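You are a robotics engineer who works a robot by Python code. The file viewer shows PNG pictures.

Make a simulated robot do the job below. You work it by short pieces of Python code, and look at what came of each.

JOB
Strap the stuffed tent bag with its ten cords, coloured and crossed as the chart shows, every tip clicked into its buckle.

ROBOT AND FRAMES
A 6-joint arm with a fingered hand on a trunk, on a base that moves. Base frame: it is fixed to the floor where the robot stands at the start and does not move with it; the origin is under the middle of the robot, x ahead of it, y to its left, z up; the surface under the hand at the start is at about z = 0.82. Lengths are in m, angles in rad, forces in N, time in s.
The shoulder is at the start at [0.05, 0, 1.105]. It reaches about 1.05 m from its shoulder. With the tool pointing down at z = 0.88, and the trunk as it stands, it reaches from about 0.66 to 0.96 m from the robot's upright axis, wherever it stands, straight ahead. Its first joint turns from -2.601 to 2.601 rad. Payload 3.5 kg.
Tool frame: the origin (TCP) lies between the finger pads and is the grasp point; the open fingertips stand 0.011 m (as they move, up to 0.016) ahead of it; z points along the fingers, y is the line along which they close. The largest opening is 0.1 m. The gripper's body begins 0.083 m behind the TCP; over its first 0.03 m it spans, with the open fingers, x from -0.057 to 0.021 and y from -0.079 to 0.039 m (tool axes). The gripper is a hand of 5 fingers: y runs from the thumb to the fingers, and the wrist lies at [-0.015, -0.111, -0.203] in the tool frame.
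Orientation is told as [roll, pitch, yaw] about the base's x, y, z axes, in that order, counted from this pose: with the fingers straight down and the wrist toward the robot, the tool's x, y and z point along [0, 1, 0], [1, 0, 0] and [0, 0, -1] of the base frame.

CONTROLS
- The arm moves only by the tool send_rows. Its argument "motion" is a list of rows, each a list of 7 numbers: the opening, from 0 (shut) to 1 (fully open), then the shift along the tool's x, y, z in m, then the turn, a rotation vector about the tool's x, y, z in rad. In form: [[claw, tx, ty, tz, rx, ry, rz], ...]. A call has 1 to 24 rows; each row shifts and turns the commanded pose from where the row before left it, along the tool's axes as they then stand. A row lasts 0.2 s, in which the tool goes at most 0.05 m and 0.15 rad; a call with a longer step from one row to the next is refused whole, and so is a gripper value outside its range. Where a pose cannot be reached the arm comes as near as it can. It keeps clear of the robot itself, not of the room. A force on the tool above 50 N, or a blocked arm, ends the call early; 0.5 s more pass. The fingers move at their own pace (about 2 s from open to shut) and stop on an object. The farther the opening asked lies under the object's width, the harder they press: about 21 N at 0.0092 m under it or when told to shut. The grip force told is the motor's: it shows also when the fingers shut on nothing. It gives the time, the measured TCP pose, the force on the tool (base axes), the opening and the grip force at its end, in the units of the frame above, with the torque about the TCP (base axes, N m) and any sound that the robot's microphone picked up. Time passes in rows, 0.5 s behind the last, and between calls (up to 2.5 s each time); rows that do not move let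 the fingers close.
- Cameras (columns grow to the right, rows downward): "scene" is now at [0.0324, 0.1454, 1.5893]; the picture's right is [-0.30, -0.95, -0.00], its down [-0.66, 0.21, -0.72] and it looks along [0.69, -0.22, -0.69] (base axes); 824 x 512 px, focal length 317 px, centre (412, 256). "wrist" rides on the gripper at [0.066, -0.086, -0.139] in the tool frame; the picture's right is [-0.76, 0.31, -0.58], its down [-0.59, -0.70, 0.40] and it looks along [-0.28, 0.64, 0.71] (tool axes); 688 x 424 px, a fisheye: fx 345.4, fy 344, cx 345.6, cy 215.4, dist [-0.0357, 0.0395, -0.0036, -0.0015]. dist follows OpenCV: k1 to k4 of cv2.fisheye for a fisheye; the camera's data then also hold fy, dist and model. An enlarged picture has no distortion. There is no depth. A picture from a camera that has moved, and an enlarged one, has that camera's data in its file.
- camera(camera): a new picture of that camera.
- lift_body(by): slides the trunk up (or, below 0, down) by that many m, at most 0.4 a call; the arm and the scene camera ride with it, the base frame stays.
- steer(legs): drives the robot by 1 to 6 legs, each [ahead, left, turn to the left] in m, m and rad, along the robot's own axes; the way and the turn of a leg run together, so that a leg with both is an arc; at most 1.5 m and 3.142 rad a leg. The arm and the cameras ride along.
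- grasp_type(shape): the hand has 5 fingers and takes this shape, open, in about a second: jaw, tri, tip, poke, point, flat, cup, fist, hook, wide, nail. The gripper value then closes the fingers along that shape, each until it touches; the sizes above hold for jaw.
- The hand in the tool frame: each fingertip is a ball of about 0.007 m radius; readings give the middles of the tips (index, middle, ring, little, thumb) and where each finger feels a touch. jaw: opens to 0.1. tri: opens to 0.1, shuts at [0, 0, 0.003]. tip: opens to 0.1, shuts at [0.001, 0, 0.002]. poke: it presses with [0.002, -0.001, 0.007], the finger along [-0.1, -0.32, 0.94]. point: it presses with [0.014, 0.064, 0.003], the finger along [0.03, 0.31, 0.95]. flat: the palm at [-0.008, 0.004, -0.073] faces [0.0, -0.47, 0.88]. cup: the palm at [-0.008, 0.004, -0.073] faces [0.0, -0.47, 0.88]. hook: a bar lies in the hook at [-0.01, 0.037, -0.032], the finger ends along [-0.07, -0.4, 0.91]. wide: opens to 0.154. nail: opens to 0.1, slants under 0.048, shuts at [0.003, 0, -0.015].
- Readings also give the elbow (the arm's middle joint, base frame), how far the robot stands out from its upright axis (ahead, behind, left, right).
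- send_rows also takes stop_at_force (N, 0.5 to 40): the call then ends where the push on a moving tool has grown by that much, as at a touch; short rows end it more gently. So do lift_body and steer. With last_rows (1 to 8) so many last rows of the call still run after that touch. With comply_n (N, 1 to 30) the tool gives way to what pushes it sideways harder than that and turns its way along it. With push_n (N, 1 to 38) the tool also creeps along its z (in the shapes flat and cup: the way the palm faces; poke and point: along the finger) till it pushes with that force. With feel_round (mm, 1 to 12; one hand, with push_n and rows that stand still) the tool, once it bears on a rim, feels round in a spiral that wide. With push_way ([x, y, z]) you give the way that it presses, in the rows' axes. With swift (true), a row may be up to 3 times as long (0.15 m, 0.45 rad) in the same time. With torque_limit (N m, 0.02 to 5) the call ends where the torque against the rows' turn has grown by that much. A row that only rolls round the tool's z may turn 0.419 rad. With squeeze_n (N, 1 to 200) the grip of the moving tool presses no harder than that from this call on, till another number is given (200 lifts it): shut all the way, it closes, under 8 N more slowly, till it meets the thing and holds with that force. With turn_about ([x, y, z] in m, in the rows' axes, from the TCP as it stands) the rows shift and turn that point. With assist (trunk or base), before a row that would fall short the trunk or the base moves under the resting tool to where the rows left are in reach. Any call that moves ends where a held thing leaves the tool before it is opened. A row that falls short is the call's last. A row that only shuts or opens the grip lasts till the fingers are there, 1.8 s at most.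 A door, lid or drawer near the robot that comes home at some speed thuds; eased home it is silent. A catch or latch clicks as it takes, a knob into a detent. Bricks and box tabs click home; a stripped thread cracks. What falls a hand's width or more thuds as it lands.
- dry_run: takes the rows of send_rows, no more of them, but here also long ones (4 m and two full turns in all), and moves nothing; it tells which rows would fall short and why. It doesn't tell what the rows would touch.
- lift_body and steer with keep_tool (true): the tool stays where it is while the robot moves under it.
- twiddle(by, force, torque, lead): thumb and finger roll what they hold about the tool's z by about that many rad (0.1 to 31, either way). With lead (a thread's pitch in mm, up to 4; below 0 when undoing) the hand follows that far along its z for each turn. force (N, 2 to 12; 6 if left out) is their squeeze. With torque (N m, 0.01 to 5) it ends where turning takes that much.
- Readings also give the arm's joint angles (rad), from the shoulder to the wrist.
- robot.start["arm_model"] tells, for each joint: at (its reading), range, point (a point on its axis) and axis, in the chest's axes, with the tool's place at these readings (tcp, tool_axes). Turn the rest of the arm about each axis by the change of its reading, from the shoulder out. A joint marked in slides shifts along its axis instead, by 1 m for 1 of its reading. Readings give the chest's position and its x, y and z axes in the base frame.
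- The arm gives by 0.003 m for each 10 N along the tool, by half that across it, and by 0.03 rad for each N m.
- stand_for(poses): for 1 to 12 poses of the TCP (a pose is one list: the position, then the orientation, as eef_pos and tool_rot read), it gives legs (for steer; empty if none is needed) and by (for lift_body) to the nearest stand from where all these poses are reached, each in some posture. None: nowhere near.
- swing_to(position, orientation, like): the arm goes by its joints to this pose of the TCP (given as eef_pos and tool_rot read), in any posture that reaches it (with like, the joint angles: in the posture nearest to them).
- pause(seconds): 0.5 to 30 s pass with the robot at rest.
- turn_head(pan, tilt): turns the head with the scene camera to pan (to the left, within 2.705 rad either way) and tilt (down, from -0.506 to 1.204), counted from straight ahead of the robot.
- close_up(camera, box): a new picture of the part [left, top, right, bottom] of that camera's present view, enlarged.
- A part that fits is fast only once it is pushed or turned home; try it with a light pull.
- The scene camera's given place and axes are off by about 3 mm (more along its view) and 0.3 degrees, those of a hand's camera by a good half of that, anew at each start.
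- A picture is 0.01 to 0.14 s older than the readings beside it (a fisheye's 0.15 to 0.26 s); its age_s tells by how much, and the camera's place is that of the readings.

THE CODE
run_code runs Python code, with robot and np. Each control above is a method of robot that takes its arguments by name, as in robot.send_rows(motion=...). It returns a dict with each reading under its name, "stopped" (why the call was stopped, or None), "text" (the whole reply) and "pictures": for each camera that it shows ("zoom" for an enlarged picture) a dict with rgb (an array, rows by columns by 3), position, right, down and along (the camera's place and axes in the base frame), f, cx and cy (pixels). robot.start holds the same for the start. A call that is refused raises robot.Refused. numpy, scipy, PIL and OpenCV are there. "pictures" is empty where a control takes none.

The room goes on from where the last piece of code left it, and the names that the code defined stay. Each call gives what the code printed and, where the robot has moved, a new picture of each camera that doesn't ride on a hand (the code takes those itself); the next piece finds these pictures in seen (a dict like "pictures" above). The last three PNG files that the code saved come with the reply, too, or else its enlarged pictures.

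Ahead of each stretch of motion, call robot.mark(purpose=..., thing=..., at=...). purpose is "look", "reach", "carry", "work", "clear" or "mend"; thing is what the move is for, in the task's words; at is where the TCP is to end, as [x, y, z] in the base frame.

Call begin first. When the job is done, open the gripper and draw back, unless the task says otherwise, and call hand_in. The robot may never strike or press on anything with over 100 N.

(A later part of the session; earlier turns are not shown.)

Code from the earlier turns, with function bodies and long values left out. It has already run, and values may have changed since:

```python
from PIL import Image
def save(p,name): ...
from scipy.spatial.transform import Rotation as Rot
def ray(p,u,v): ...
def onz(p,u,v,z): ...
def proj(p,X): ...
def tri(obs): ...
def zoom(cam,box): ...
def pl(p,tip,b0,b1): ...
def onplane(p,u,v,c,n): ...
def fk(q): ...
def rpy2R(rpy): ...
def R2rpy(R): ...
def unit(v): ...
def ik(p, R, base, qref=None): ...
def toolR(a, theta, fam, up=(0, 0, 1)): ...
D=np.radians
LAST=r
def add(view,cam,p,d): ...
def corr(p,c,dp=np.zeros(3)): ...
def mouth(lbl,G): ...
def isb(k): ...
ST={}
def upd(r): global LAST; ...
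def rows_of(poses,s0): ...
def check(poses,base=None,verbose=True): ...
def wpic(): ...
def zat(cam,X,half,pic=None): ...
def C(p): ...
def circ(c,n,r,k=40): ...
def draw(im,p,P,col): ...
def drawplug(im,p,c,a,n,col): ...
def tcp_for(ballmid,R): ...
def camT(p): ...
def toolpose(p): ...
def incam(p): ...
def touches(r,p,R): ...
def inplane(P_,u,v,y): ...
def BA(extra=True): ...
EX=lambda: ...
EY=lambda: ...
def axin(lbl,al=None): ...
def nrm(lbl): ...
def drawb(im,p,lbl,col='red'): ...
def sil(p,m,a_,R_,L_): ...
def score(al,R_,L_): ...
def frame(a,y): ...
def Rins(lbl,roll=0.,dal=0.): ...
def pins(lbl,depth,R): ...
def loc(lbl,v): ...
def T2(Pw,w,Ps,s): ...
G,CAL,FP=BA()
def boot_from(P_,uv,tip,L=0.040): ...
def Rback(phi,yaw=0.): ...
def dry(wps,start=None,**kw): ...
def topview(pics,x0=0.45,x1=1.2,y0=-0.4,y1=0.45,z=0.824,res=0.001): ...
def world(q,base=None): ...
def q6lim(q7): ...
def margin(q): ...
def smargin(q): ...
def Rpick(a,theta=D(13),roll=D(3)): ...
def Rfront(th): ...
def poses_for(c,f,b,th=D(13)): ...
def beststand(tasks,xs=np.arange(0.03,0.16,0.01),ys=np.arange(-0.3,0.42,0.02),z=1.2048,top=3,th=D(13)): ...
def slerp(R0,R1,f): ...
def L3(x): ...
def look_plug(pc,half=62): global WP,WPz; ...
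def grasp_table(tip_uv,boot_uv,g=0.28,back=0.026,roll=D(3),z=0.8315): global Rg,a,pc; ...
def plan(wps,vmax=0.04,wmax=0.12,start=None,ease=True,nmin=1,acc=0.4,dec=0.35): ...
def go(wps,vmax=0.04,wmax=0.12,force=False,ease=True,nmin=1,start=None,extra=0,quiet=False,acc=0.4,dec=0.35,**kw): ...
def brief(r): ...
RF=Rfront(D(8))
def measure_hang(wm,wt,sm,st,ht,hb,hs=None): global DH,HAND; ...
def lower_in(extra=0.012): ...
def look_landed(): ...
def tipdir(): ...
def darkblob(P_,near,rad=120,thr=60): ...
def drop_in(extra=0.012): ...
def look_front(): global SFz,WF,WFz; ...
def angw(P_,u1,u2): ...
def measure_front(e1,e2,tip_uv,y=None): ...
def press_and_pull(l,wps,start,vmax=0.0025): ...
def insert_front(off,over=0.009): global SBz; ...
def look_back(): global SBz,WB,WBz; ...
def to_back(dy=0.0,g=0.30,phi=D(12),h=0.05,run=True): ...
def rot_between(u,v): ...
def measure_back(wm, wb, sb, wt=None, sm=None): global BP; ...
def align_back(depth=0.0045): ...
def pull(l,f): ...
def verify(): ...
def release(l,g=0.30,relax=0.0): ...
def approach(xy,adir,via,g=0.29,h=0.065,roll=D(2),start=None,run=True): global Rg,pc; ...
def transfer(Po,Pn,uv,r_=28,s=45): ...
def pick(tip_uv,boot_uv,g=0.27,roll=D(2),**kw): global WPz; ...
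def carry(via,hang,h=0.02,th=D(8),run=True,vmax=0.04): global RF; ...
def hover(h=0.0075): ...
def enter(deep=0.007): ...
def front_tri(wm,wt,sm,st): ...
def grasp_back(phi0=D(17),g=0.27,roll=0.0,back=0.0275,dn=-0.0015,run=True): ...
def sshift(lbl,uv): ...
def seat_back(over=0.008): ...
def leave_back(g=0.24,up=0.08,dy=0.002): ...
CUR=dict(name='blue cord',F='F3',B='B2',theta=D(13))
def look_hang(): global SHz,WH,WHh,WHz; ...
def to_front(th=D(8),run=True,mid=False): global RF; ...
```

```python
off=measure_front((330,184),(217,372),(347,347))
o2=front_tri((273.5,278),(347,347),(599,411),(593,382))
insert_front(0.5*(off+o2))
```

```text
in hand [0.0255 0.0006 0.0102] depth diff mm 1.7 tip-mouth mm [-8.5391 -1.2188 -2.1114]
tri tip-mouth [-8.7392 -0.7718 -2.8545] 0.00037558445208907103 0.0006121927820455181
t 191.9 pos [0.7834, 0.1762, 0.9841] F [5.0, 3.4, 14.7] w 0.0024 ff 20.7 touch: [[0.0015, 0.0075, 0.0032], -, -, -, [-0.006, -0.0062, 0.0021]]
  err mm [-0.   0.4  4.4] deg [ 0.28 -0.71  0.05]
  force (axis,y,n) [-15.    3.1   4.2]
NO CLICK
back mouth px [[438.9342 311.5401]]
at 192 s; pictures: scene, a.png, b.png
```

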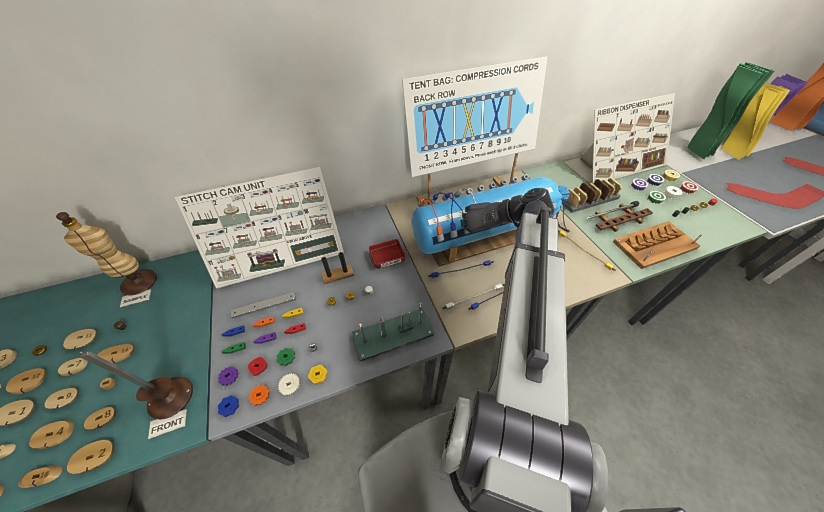

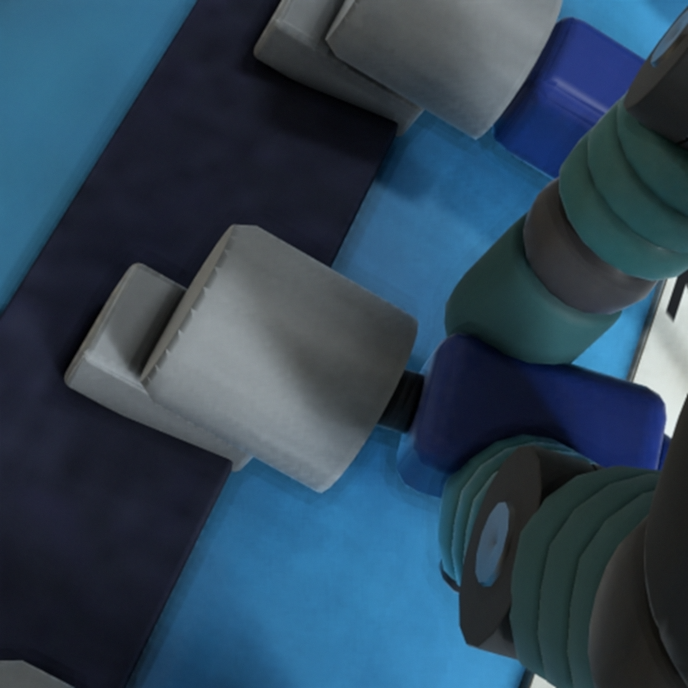

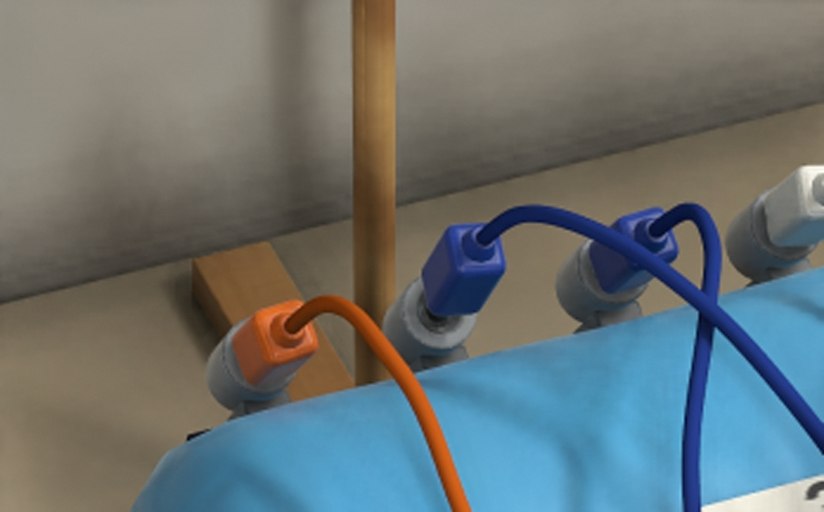

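```python
l='F3';a_=axin(l);p0,R0,_=ST['cmd'];print(LAST['fingertips'])
tg=p0-0.009*a_-0.001*EY()-0.001*nrm(l)
robot.mark(purpose='mend',thing='blue cord tip at front buckle 3',at=L3(tg))
r=go([(tg,R0,0)],vmax=0.003,start=ST['cmd'],ease=False,extra=2,quiet=True);print(loc(l,np.array(r['mean force'])),r['fingertips'])
W_=wpic();p,R=toolpose(W_);WFz=zat('wrist',p+R@np.array([0.015,0,0.005]),60,W_);save(WFz,'a.png')
SFz=zat('scene',mouth(l,G),18);save(SFz,'b.png')
im=Image.fromarray(WFz['rgb']);drawplug(im,C(WFz),mouth(l,G)-0.0155*a_,a_,nrm(l),'lime');drawb(im,C(WFz),l);im.save('c.png')
```

```text
[[0.0012, 0.0115, 0.0023], [-0.0082, -0.0145, -0.0496], [-0.0226, -0.0188, -0.0548], [-0.0322, -0.0171, -0.0635], [-0.0058, -0.0076, 0.002]]
t 193.5 pos [0.7887, 0.1732, 0.9864] F [-2.9, 2.5, 1.4] w 0.0025 ff 21.0 mean force: [-2.64, 3.22, 1.65] | touch: [[0.0004, 0.0079, 0.003], -, -, -, [-0.0027, -0.0068, 0.002]]
  err mm [-0.8 -1.9 -0.1] deg [ 0.3  -0.13  0.05]
[0.0388 3.3855 2.9321] [[0.0013, 0.0109, 0.0024], [-0.0082, -0.0145, -0.0496], [-0.0226, -0.0188, -0.0548], [-0.0322, -0.0171, -0.0635], [-0.0028, -0.0086, 0.0023]]
at 194 s; pictures: scene, a.png, b.png, c.png
```

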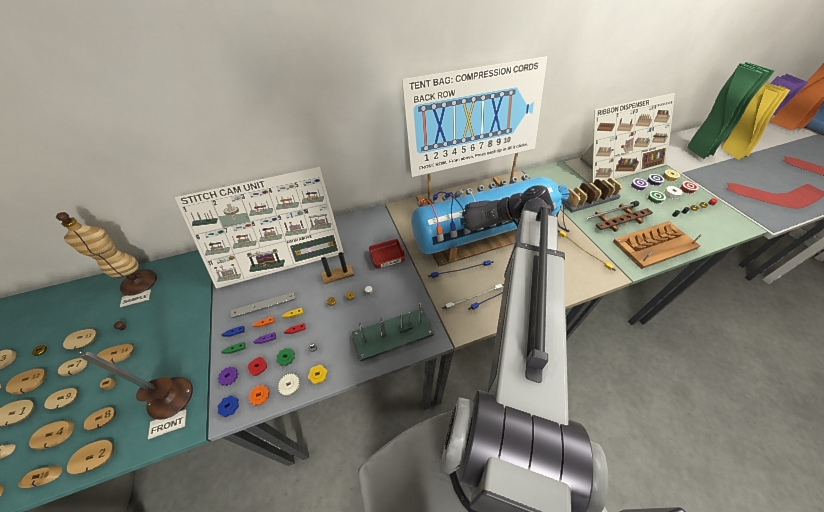

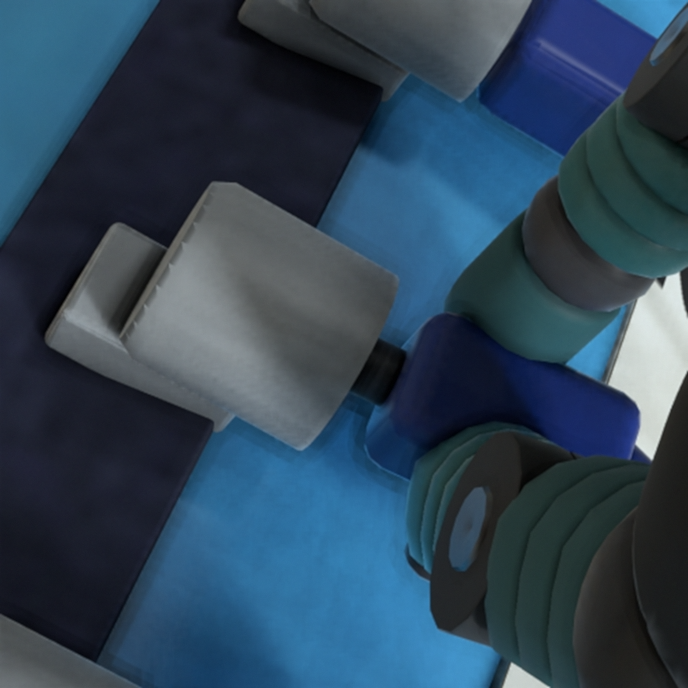

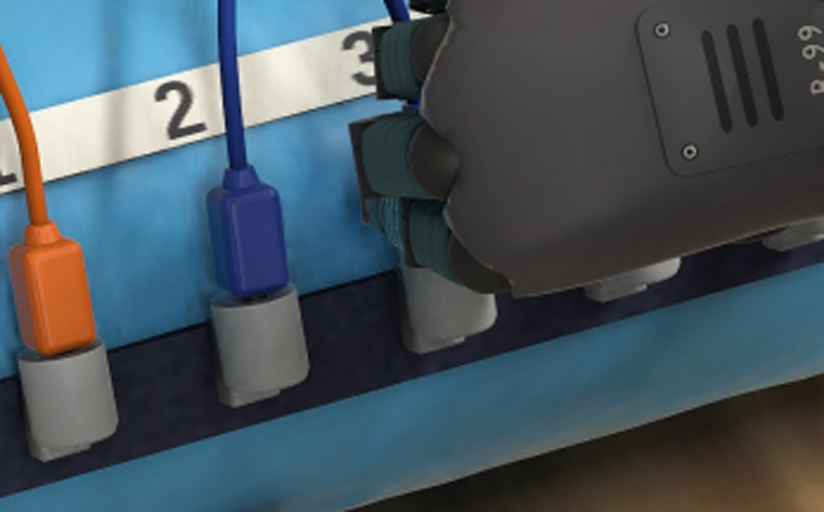

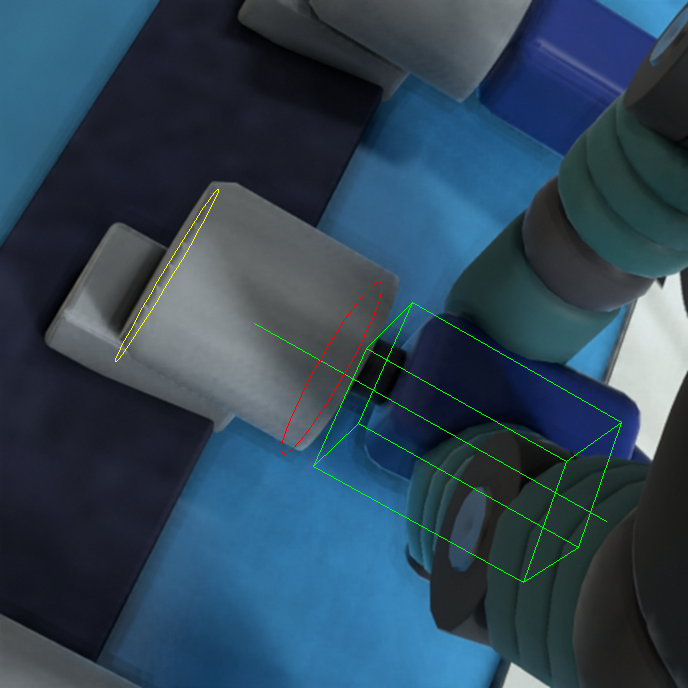

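```python
save(zoom('wrist',[200,224,400,424]),'a.png');save(W_,'b.png')
for l_ in ('F4','F2'):
    for s in (0,0.012,0.024,0.028): print(l_,s,R.T@(mouth(l_,G)-s*axin(l_)-p))
```

```text
F4 0 [ 0.0132 -0.0464  0.0096]
F4 0.012 [ 0.0013 -0.0463  0.0076]
F4 0.024 [-0.0105 -0.0463  0.0056]
F4 0.028 [-0.0144 -0.0463  0.0049]
F2 0 [0.0133 0.0455 0.0101]
F2 0.012 [0.0015 0.0455 0.0081]
F2 0.024 [-0.0103  0.0456  0.0061]
F2 0.028 [-0.0143  0.0456  0.0054]
at 194 s; pictures: a.png, b.png
```

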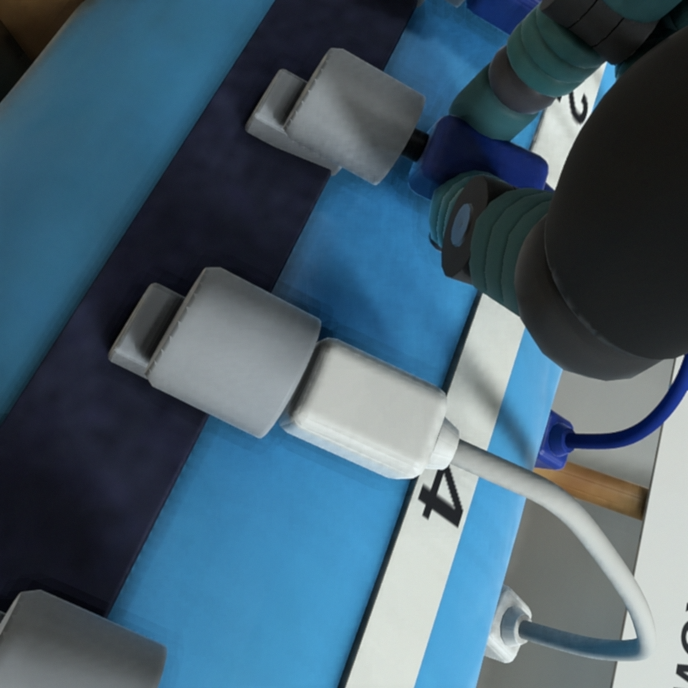

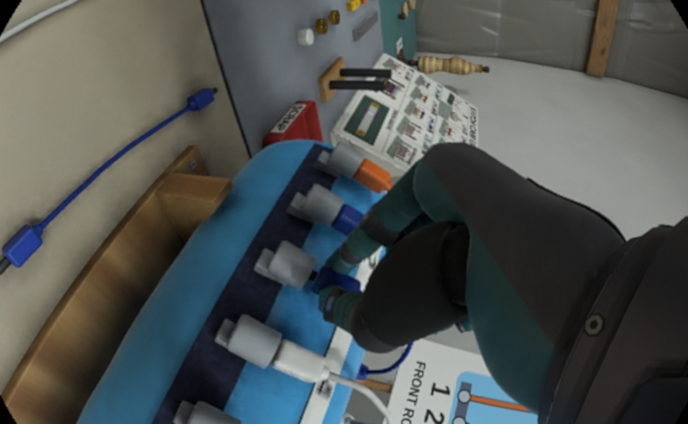

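```python
o=C(WFz)['position'];w_,d_=angw(WFz,(399,277),(302,450));m1=o+d_*((mouth(l,G)-o)@d_);m2=o+d_*0.01852/(2*np.sin(w_/2));m=0.5*(m1+m2);print(m-mouth(l,G),(m2-m1)@d_)
gp=m-(0.0035+0.0155)*a_+0.0005*nrm(l);R0=ST['cmd'][1];tg=gp-R0@np.array([0.0008,0.002,0.0028]);print(loc(l,tg-p)*1000)
robot.mark(purpose='mend',thing='blue cord tip at front buckle 3',at=L3(tg))
r=upd(robot.send_rows(motion=[[0.22]+[0]*6]));ST['g']=0.22;brief(r)
p_=toolpose(wpic())[0]
r=go([(tg,R0,0.22)],vmax=0.004,start=(0.5*(p_+ST['p']),R0,0.22),quiet=True)
r=upd(robot.send_rows(motion=[[0.0]+[0]*6]));ST['g']=0;ST['cmd']=(tg,R0,0);brief(r)
W_=wpic();p,R=toolpose(W_);WFz=zat('wrist',p+R@np.array([0.015,0,0.005]),60,W_);save(WFz,'a.png')
```

```text
[-0.0005  0.0006  0.0019] -0.0014757787678252691
[-6.8407 -1.713  -2.9699]
t 195.8 pos [0.7884, 0.1733, 0.9869] F [0.0, 0.7, -0.2] w 0.0232 ff 0.0 mean force: [-0.34, 0.29, -0.12]
t 196.9 pos [0.7955, 0.1719, 0.9902] F [0.2, 0.0, -0.4] w 0.0227 ff 0.1 
  err mm [ 1.6 -1.5 -1. ] deg [ 0.3  -0.13  0.05]
t 198.8 pos [0.7959, 0.1723, 0.9903] F [0.5, -1.2, 1.3] w 0.0175 ff 21.1 mean force: [0.04, -0.27, 0.08] | touch: [[0.0002, 0.0109, 0.0037], -, -, -, [0.0005, -0.003, 0.0017]]
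at 199 s; pictures: scene, a.png
```

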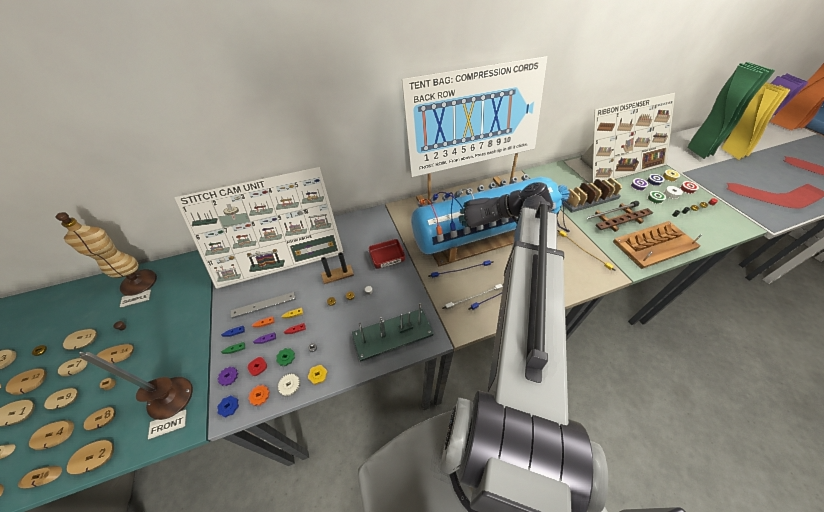

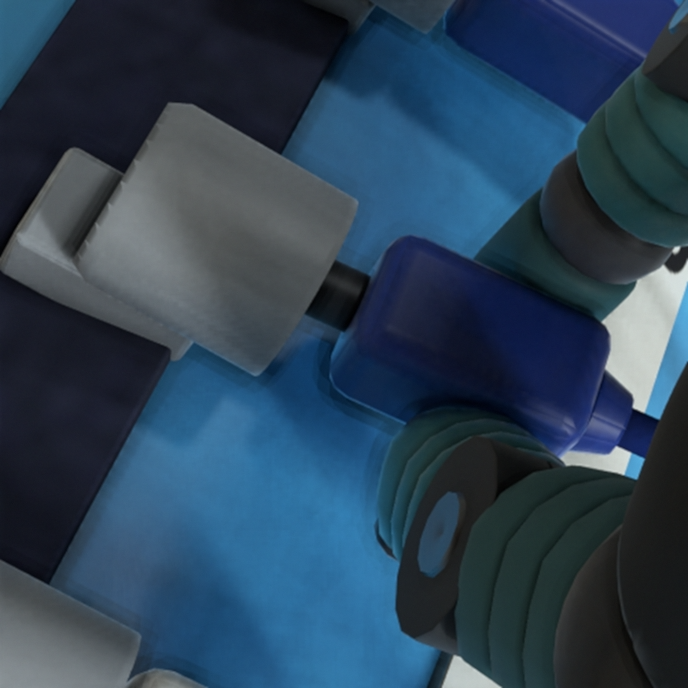

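```python
p0,R0,_=ST['cmd'];p2=p0+a_*0.0135-0.0005*EY()
robot.mark(purpose='work',thing='blue cord tip into front buckle 3',at=L3(p0+0.0045*a_))
ok=press_and_pull(l,[(p2,R0,0)],ST['cmd'])
W_=wpic();p,R=toolpose(W_);save(zat('wrist',p+R@np.array([0.015,0,0.005]),60,W_),'a.png')
SBz=zat('scene',mouth(CUR['B'],G)+[0,0,0.02],18);save(SBz,'b.png')
```

```text
t 200.4 pos [0.7914, 0.1718, 0.9828] F [10.2, 4.2, 13.3] w 0.0166 ff 21.2 touch: [[-0.0002, 0.0119, 0.0033], -, -, -, [-0.0057, -0.001, 0.0006]]
  err mm [ 5.2 -0.6  2.7] deg [ 0.5  -0.58 -0.12]
  force (axis,y,n) [-16.9   3.5  -0.9]
NO CLICK
at 200 s; pictures: scene, a.png, b.png
```

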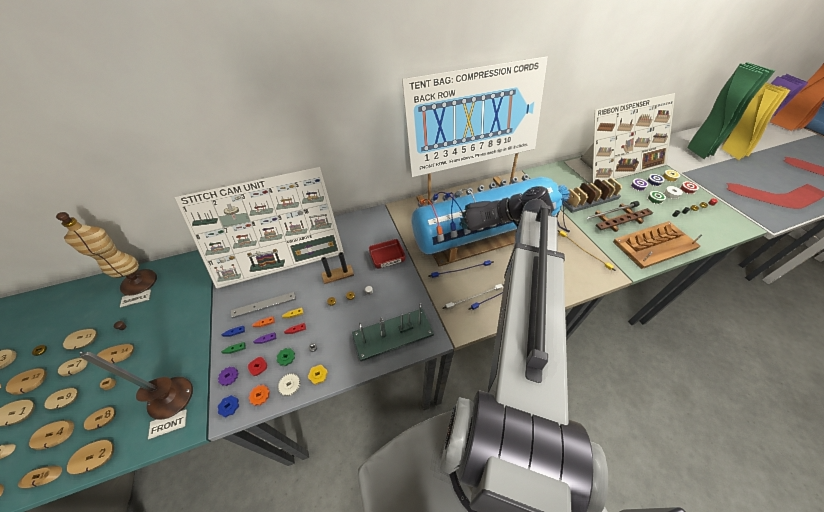

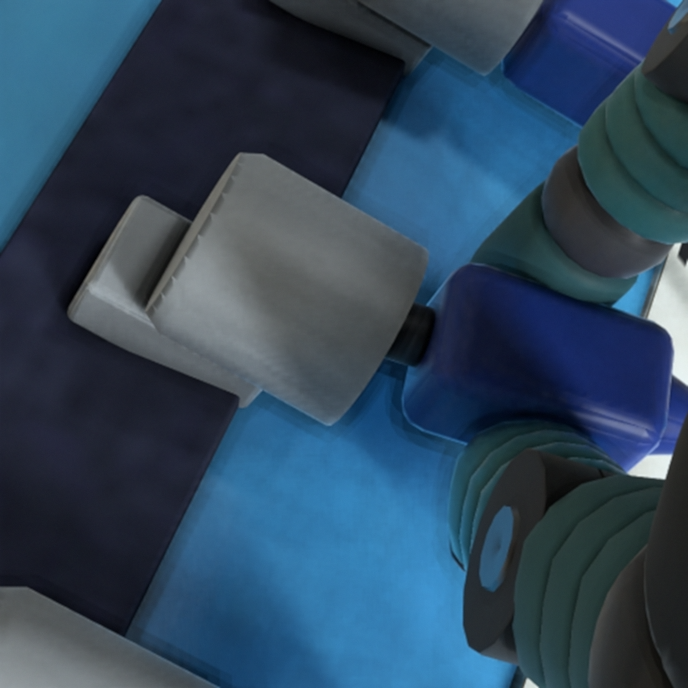

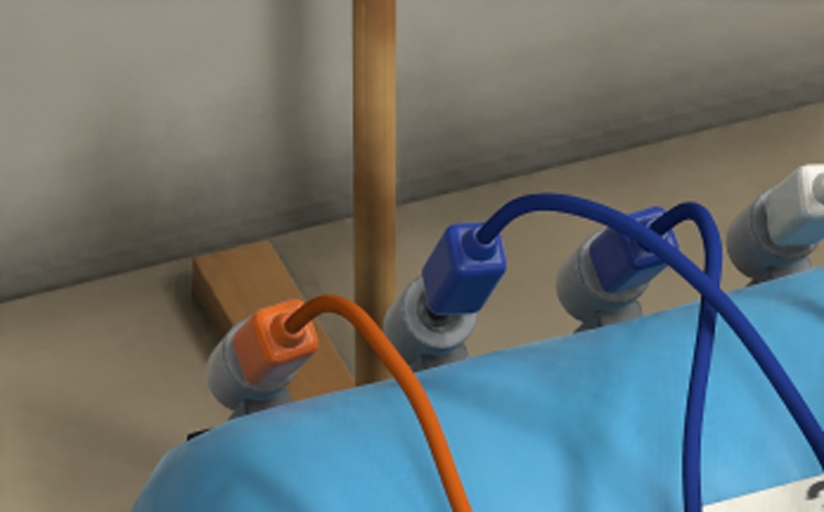

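```python
def yawQ(l,ang):
    w=np.cross(-EY(),axin(l));return Rot.from_rotvec(unit(w)*ang).as_matrix()
p0,R0,_=ST['cmd'];c=p0+R0@np.array([-0.002,0.005,0.002]);Q=yawQ(l,D(11));p2=c+Q@(p0-c)-0.001*EY()
print(check([(p2,Q@R0,0)]))
robot.mark(purpose='work',thing='blue cord tip into front buckle 3',at=L3(p2))
r=go([(p2,Q@R0,0)],vmax=0.002,wmax=0.04,start=ST['cmd'],ease=False,quiet=True,stop_at_force=10);f=loc(l,np.array(r['ft_force']));print(f,r['fingertips'])
W_=wpic();p,R=toolpose(W_);save(zat('wrist',p+R@np.array([0.015,0,0.005]),60,W_),'a.png')
```

```text
rows 1 margins [1.92  0.753 9.    0.109 1.765 0.577 0.433] max jump 0.11
0.10910648870876963
t 201.8 pos [0.7875, 0.1716, 0.9777] F [1.0, 0.1, 0.0] w 0.0161 ff 20.8 touch: [[0.0003, 0.0111, 0.0033], -, -, -, [-0.0037, -0.002, 0.0002]]
  err mm [ 1.8 -0.2 -1.7] deg [ 0.11 -0.19  0.25]
[-0.5761  0.0345 -0.8228] [[0.0017, 0.0124, 0.0029], [-0.0077, -0.0153, -0.049], [-0.0226, -0.0197, -0.0554], [-0.032, -0.017, -0.0626], [-0.004, -0.0044, -0.0006]]
at 202 s; pictures: scene, a.png
```

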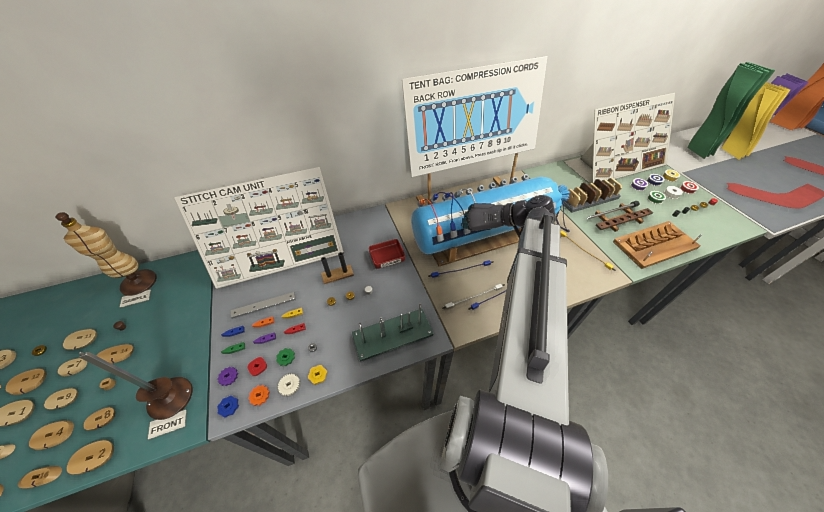

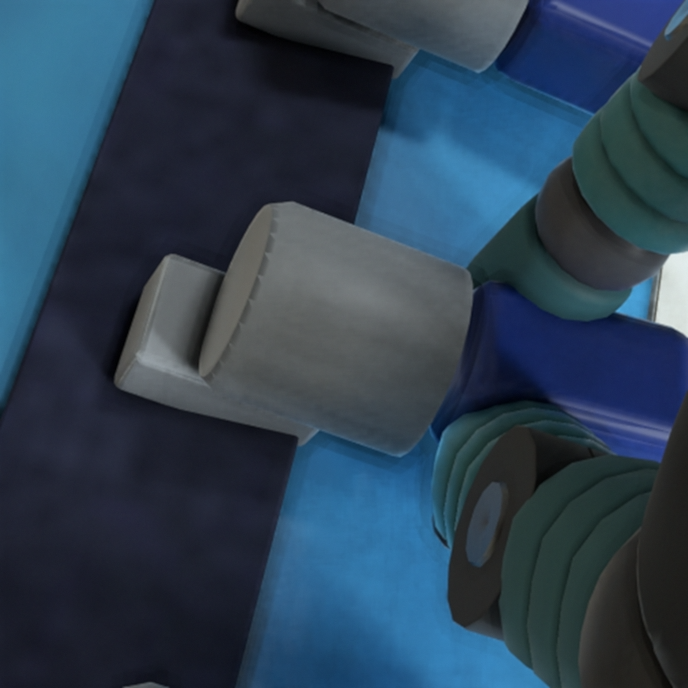

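```python
p0,R0,_=ST['cmd'];p2=p0+0.006*a_
r=go([(p2,R0,0)],vmax=0.002,start=ST['cmd'],ease=False,quiet=True,stop_at_force=16);f=loc(l,np.array(r['ft_force']));print(f,r['fingertips'])
W_=wpic();p,R=toolpose(W_);Z_=zat('wrist',p+R@np.array([0.01,0,0.005]),70,W_);im=Image.fromarray(Z_['rgb']);drawplug(im,C(Z_),m-0.012*a_,a_,nrm(l),'lime');im.save('a.png')
```

```text
t 202.9 pos [0.7857, 0.1714, 0.9746] F [6.4, 0.5, 7.3] w 0.0103 ff 21.4 touch: [[-0.0006, 0.0124, 0.0024], -, -, -, [-0.0058, -0.0005, 0.0009]] | heard: snap
  err mm [ 3.4 -0.2  0.1] deg [ 0.28 -0.31  0.29]
[-9.6616  0.0811 -1.071 ] [[0.0017, 0.0124, 0.0029], [-0.0077, -0.0153, -0.049], [-0.0226, -0.0197, -0.0554], [-0.032, -0.017, -0.0626], [-0.0059, -0.0039, -0.0012]]
at 203 s; pictures: scene, a.png
```

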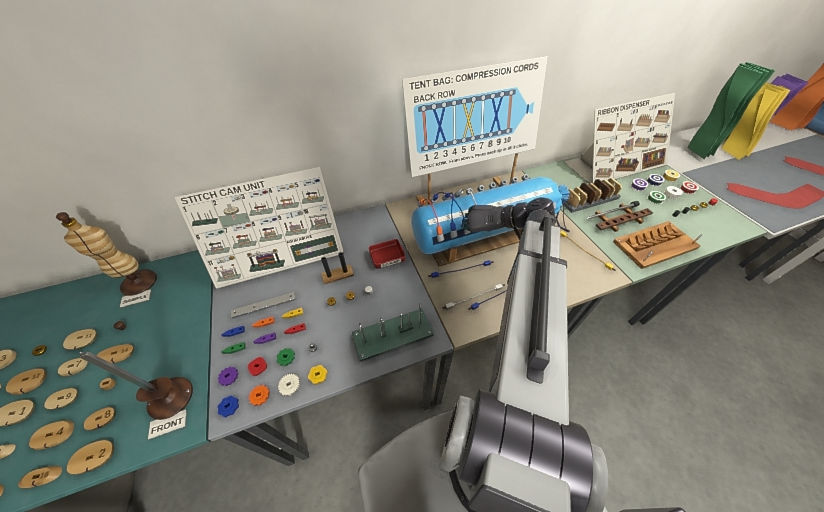

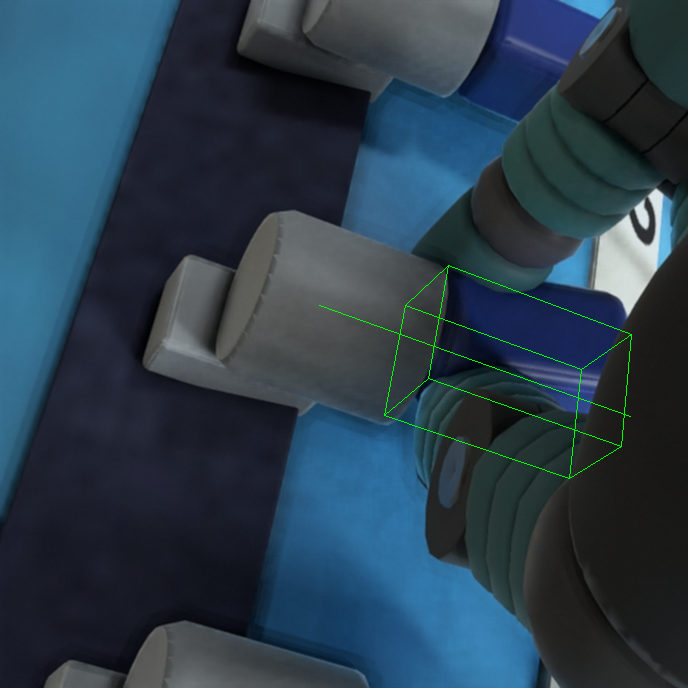

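```python
pull(l,f);release('F3',g=0.25,relax=0.001);to_back(dy=-0.002,g=0.28,phi=D(16))
```

```text
t 203.8 pos [0.7874, 0.1695, 0.9789] F [-2.6, -0.5, -0.2] w 0.0093 ff 21.2 mean force: [-2.91, 0.49, -0.09] | touch: [[0.0005, 0.0104, 0.0032], -, -, -, [-0.0035, -0.0019, 0.0011]]
  err mm [ 0.4 -2.4 -2.3] deg [-0.   -0.13  0.32]
  pull [1.7 0.7 2.3]
t 205.6 pos [0.7883, 0.17, 0.9792] F [-0.5, -0.5, 0.5] w 0.0246 ff 0.0 
  err mm [ 1.9 -1.8 -1.2] deg [ 0.16 -0.31  0.23]
rows 10 margins [1.919 0.755 9.    0.057 1.788 0.327 0.466] max jump 0.1
t 208.2 pos [0.9193, 0.2257, 1.0423] F [-0.6, -0.6, -0.8] w 0.0259 ff 0.1 
  err mm [ 2.7 -1.6 -0.7] deg [-0.06  0.01 -0.12]
mouth px [[341.5043 374.1849]] [[426.3156 263.4927]]
at 208 s; pictures: scene, a.png, b.png
```

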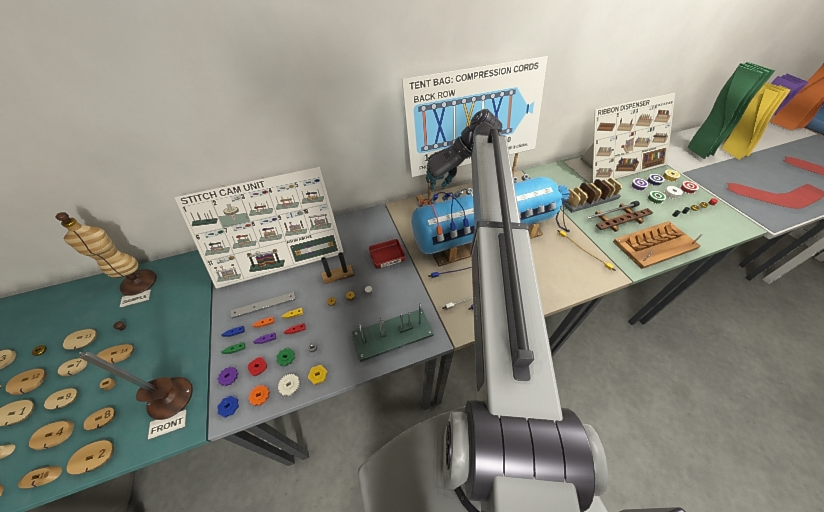

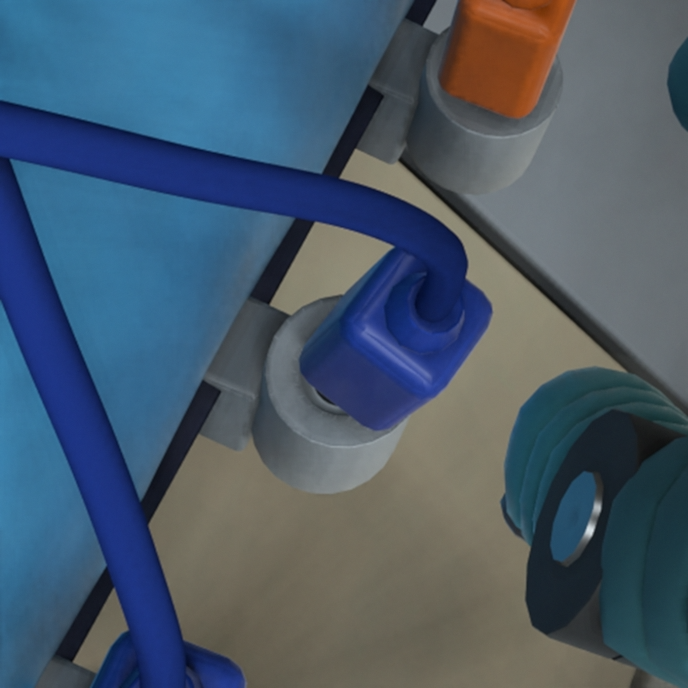

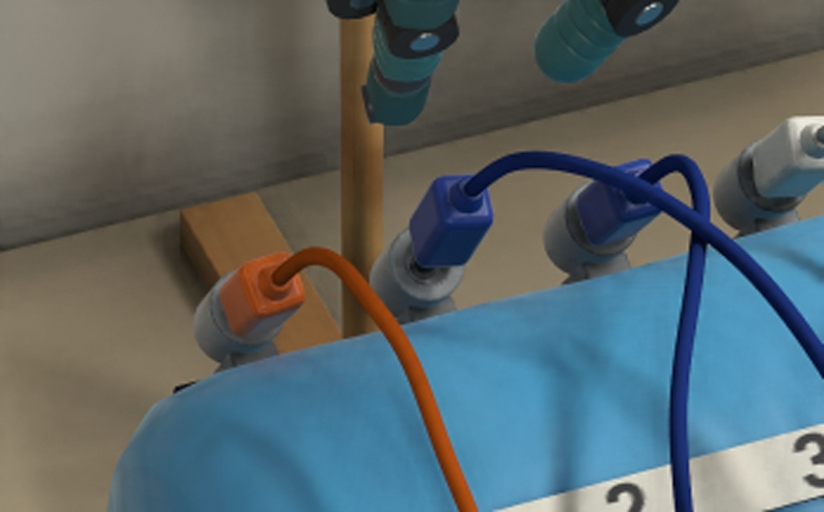

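```python
GPT=np.array([0.0008,0.003,0.0028])
measure_back((342,373),(437,305),(471,190),sm=(427,262))
grasp_back(phi0=D(20),g=0.25,roll=D(6),dn=-0.0005)
```

```text
mouth-model [-0.      0.0001  0.    ] len 0.039 err 0.0004 pitch 64.7 lat 4.2 tip [ 3.5  0.  -0. ] [ 4.4571  0.0711 -0.1697]
rows 5 margins [2.17  0.799 9.    0.024 2.106 0.242 0.963] max jump 0.04
t 209.7 pos [0.929, 0.224, 0.996] F [-0.4, -0.2, -0.2] w 0.0252 ff 0.1 
  err mm [ 1.  -0.4  1.1] deg [-0.14 -0.24  0.12]
t 211.6 pos [0.9287, 0.2242, 0.9959] F [-0.4, 0.1, -0.2] w 0.0145 ff 20.7 mean force: [0.01, -0.24, 0.15] | touch: [[0.0005, 0.0098, 0.003], -, -, -, [-0.0001, -0.0036, -0.0001]]
mouth px [[310.6508 417.067 ]] [[426.7823 263.3754]]
at 212 s; pictures: scene, c.png, a.png, b.png
```

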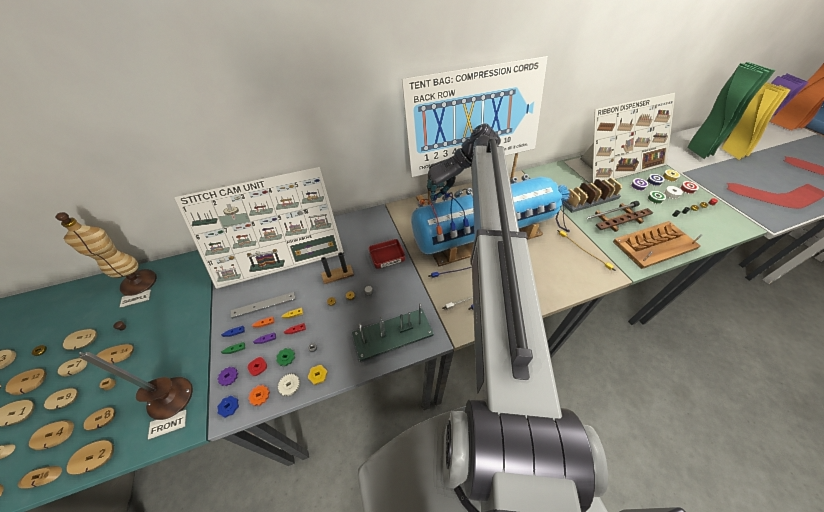

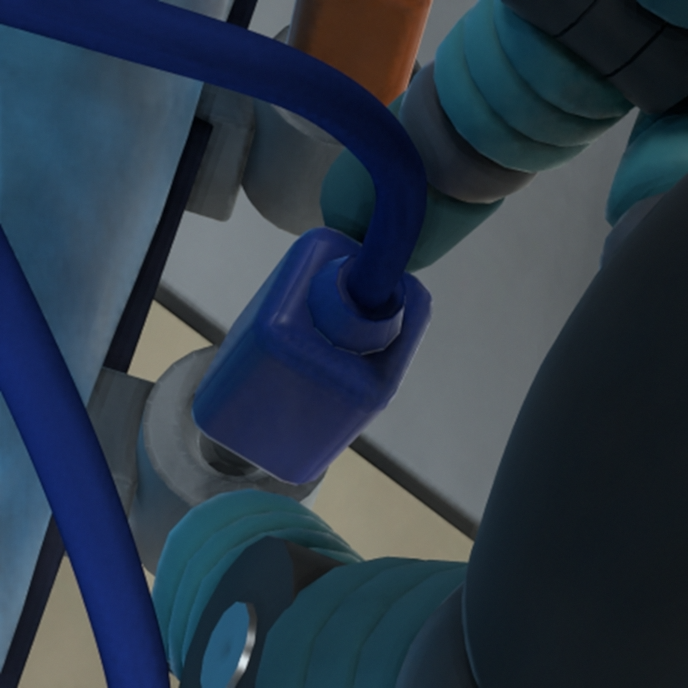

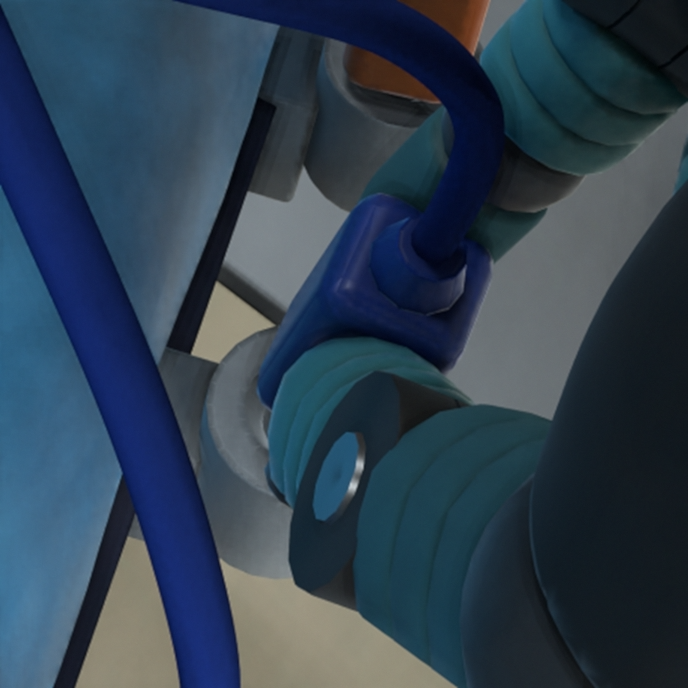

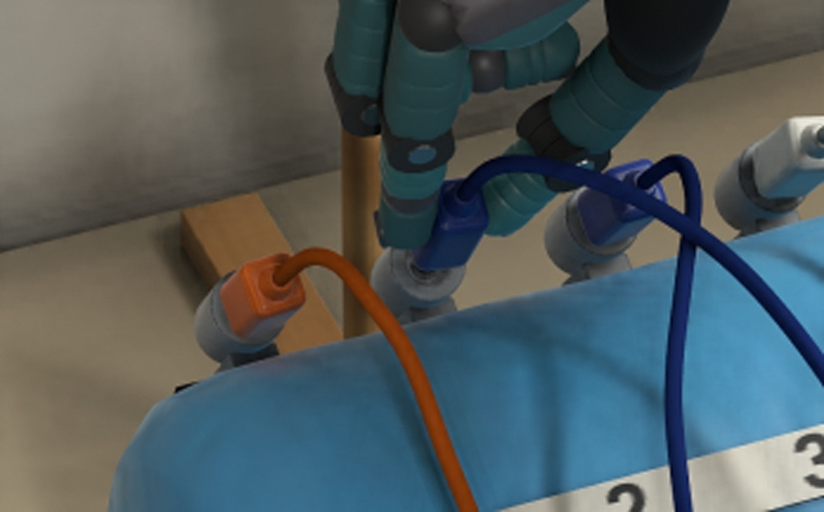

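```python
measure_back((297,416),(436,245),(464,196))
seat_back(over=0.009)
```

```text
mouth-model [-0.001  -0.0003 -0.0009] len 0.0395 err 0.0001 pitch 64.9 lat 0.9 tip [ 3.5  0.  -0. ] [ 3.9804  0.0079 -0.0841]
rows 4 margins [2.156 0.851 9.    0.034 2.049 0.298 0.884] max jump 0.06
t 214.3 pos [0.9295, 0.2247, 0.9853] F [-8.5, -1.9, 14.8] w 0.0166 ff 21.8 touch: [[0.0021, 0.0111, 0.0038], -, -, -, [0.0008, -0.0029, 0.002]] | heard: snap
  err mm [-3.3 -1.1  7.6] deg [ 0.38  0.04 -0.02]
  force (axis,y,n) [-17.1  -1.3   1.4]
t 215.4 pos [0.9275, 0.224, 0.987] F [4.7, 1.3, 0.1] w 0.0157 ff 21.1 mean force: [5.24, 0.59, 0.21] | touch: [[0.001, 0.0113, 0.0028], -, -, -, [0.0007, -0.0028, 0.0006]]
  err mm [ 2.8 -1.3 -2.3] deg [ 0.15 -0.02 -0.14]
  pull [2.8 0.2 4.4]
mouth px [[279.4573 410.7378]] [[426.1322 263.3865]]
at 215 s; pictures: scene, a.png, b.png
```

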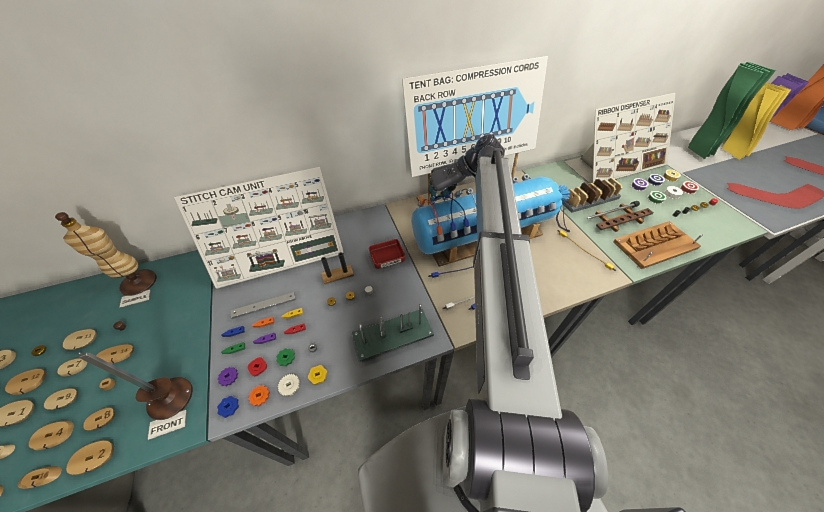

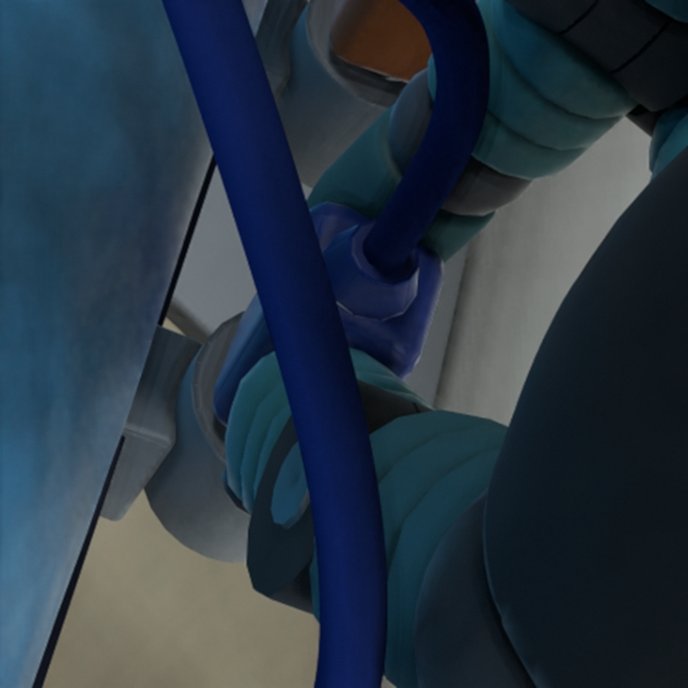

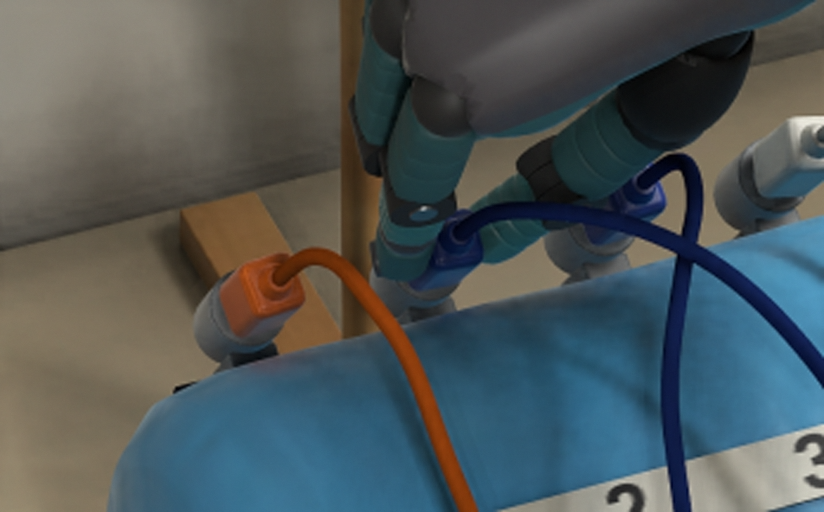

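```python
leave_back();verify()
Sq=zoom('scene',[300,150,480,290]);save(Sq,'a.png')
```

```text
t 216.3 pos [0.9272, 0.2243, 0.9887] F [0.6, -0.4, -0.7] w 0.022 ff 0.1 
  err mm [ 1.4 -1.   1. ] deg [ 0.14  0.15 -0.12]
t 218.2 pos [0.8906, 0.2237, 1.0693] F [0.0, 0.0, -0.7] w 0.0275 ff 0.0 
  err mm [ 0.9 -1.6  0. ] deg [ 0.4  -0.03 -0.01]
at 218 s; pictures: scene, c.png, a.png
```

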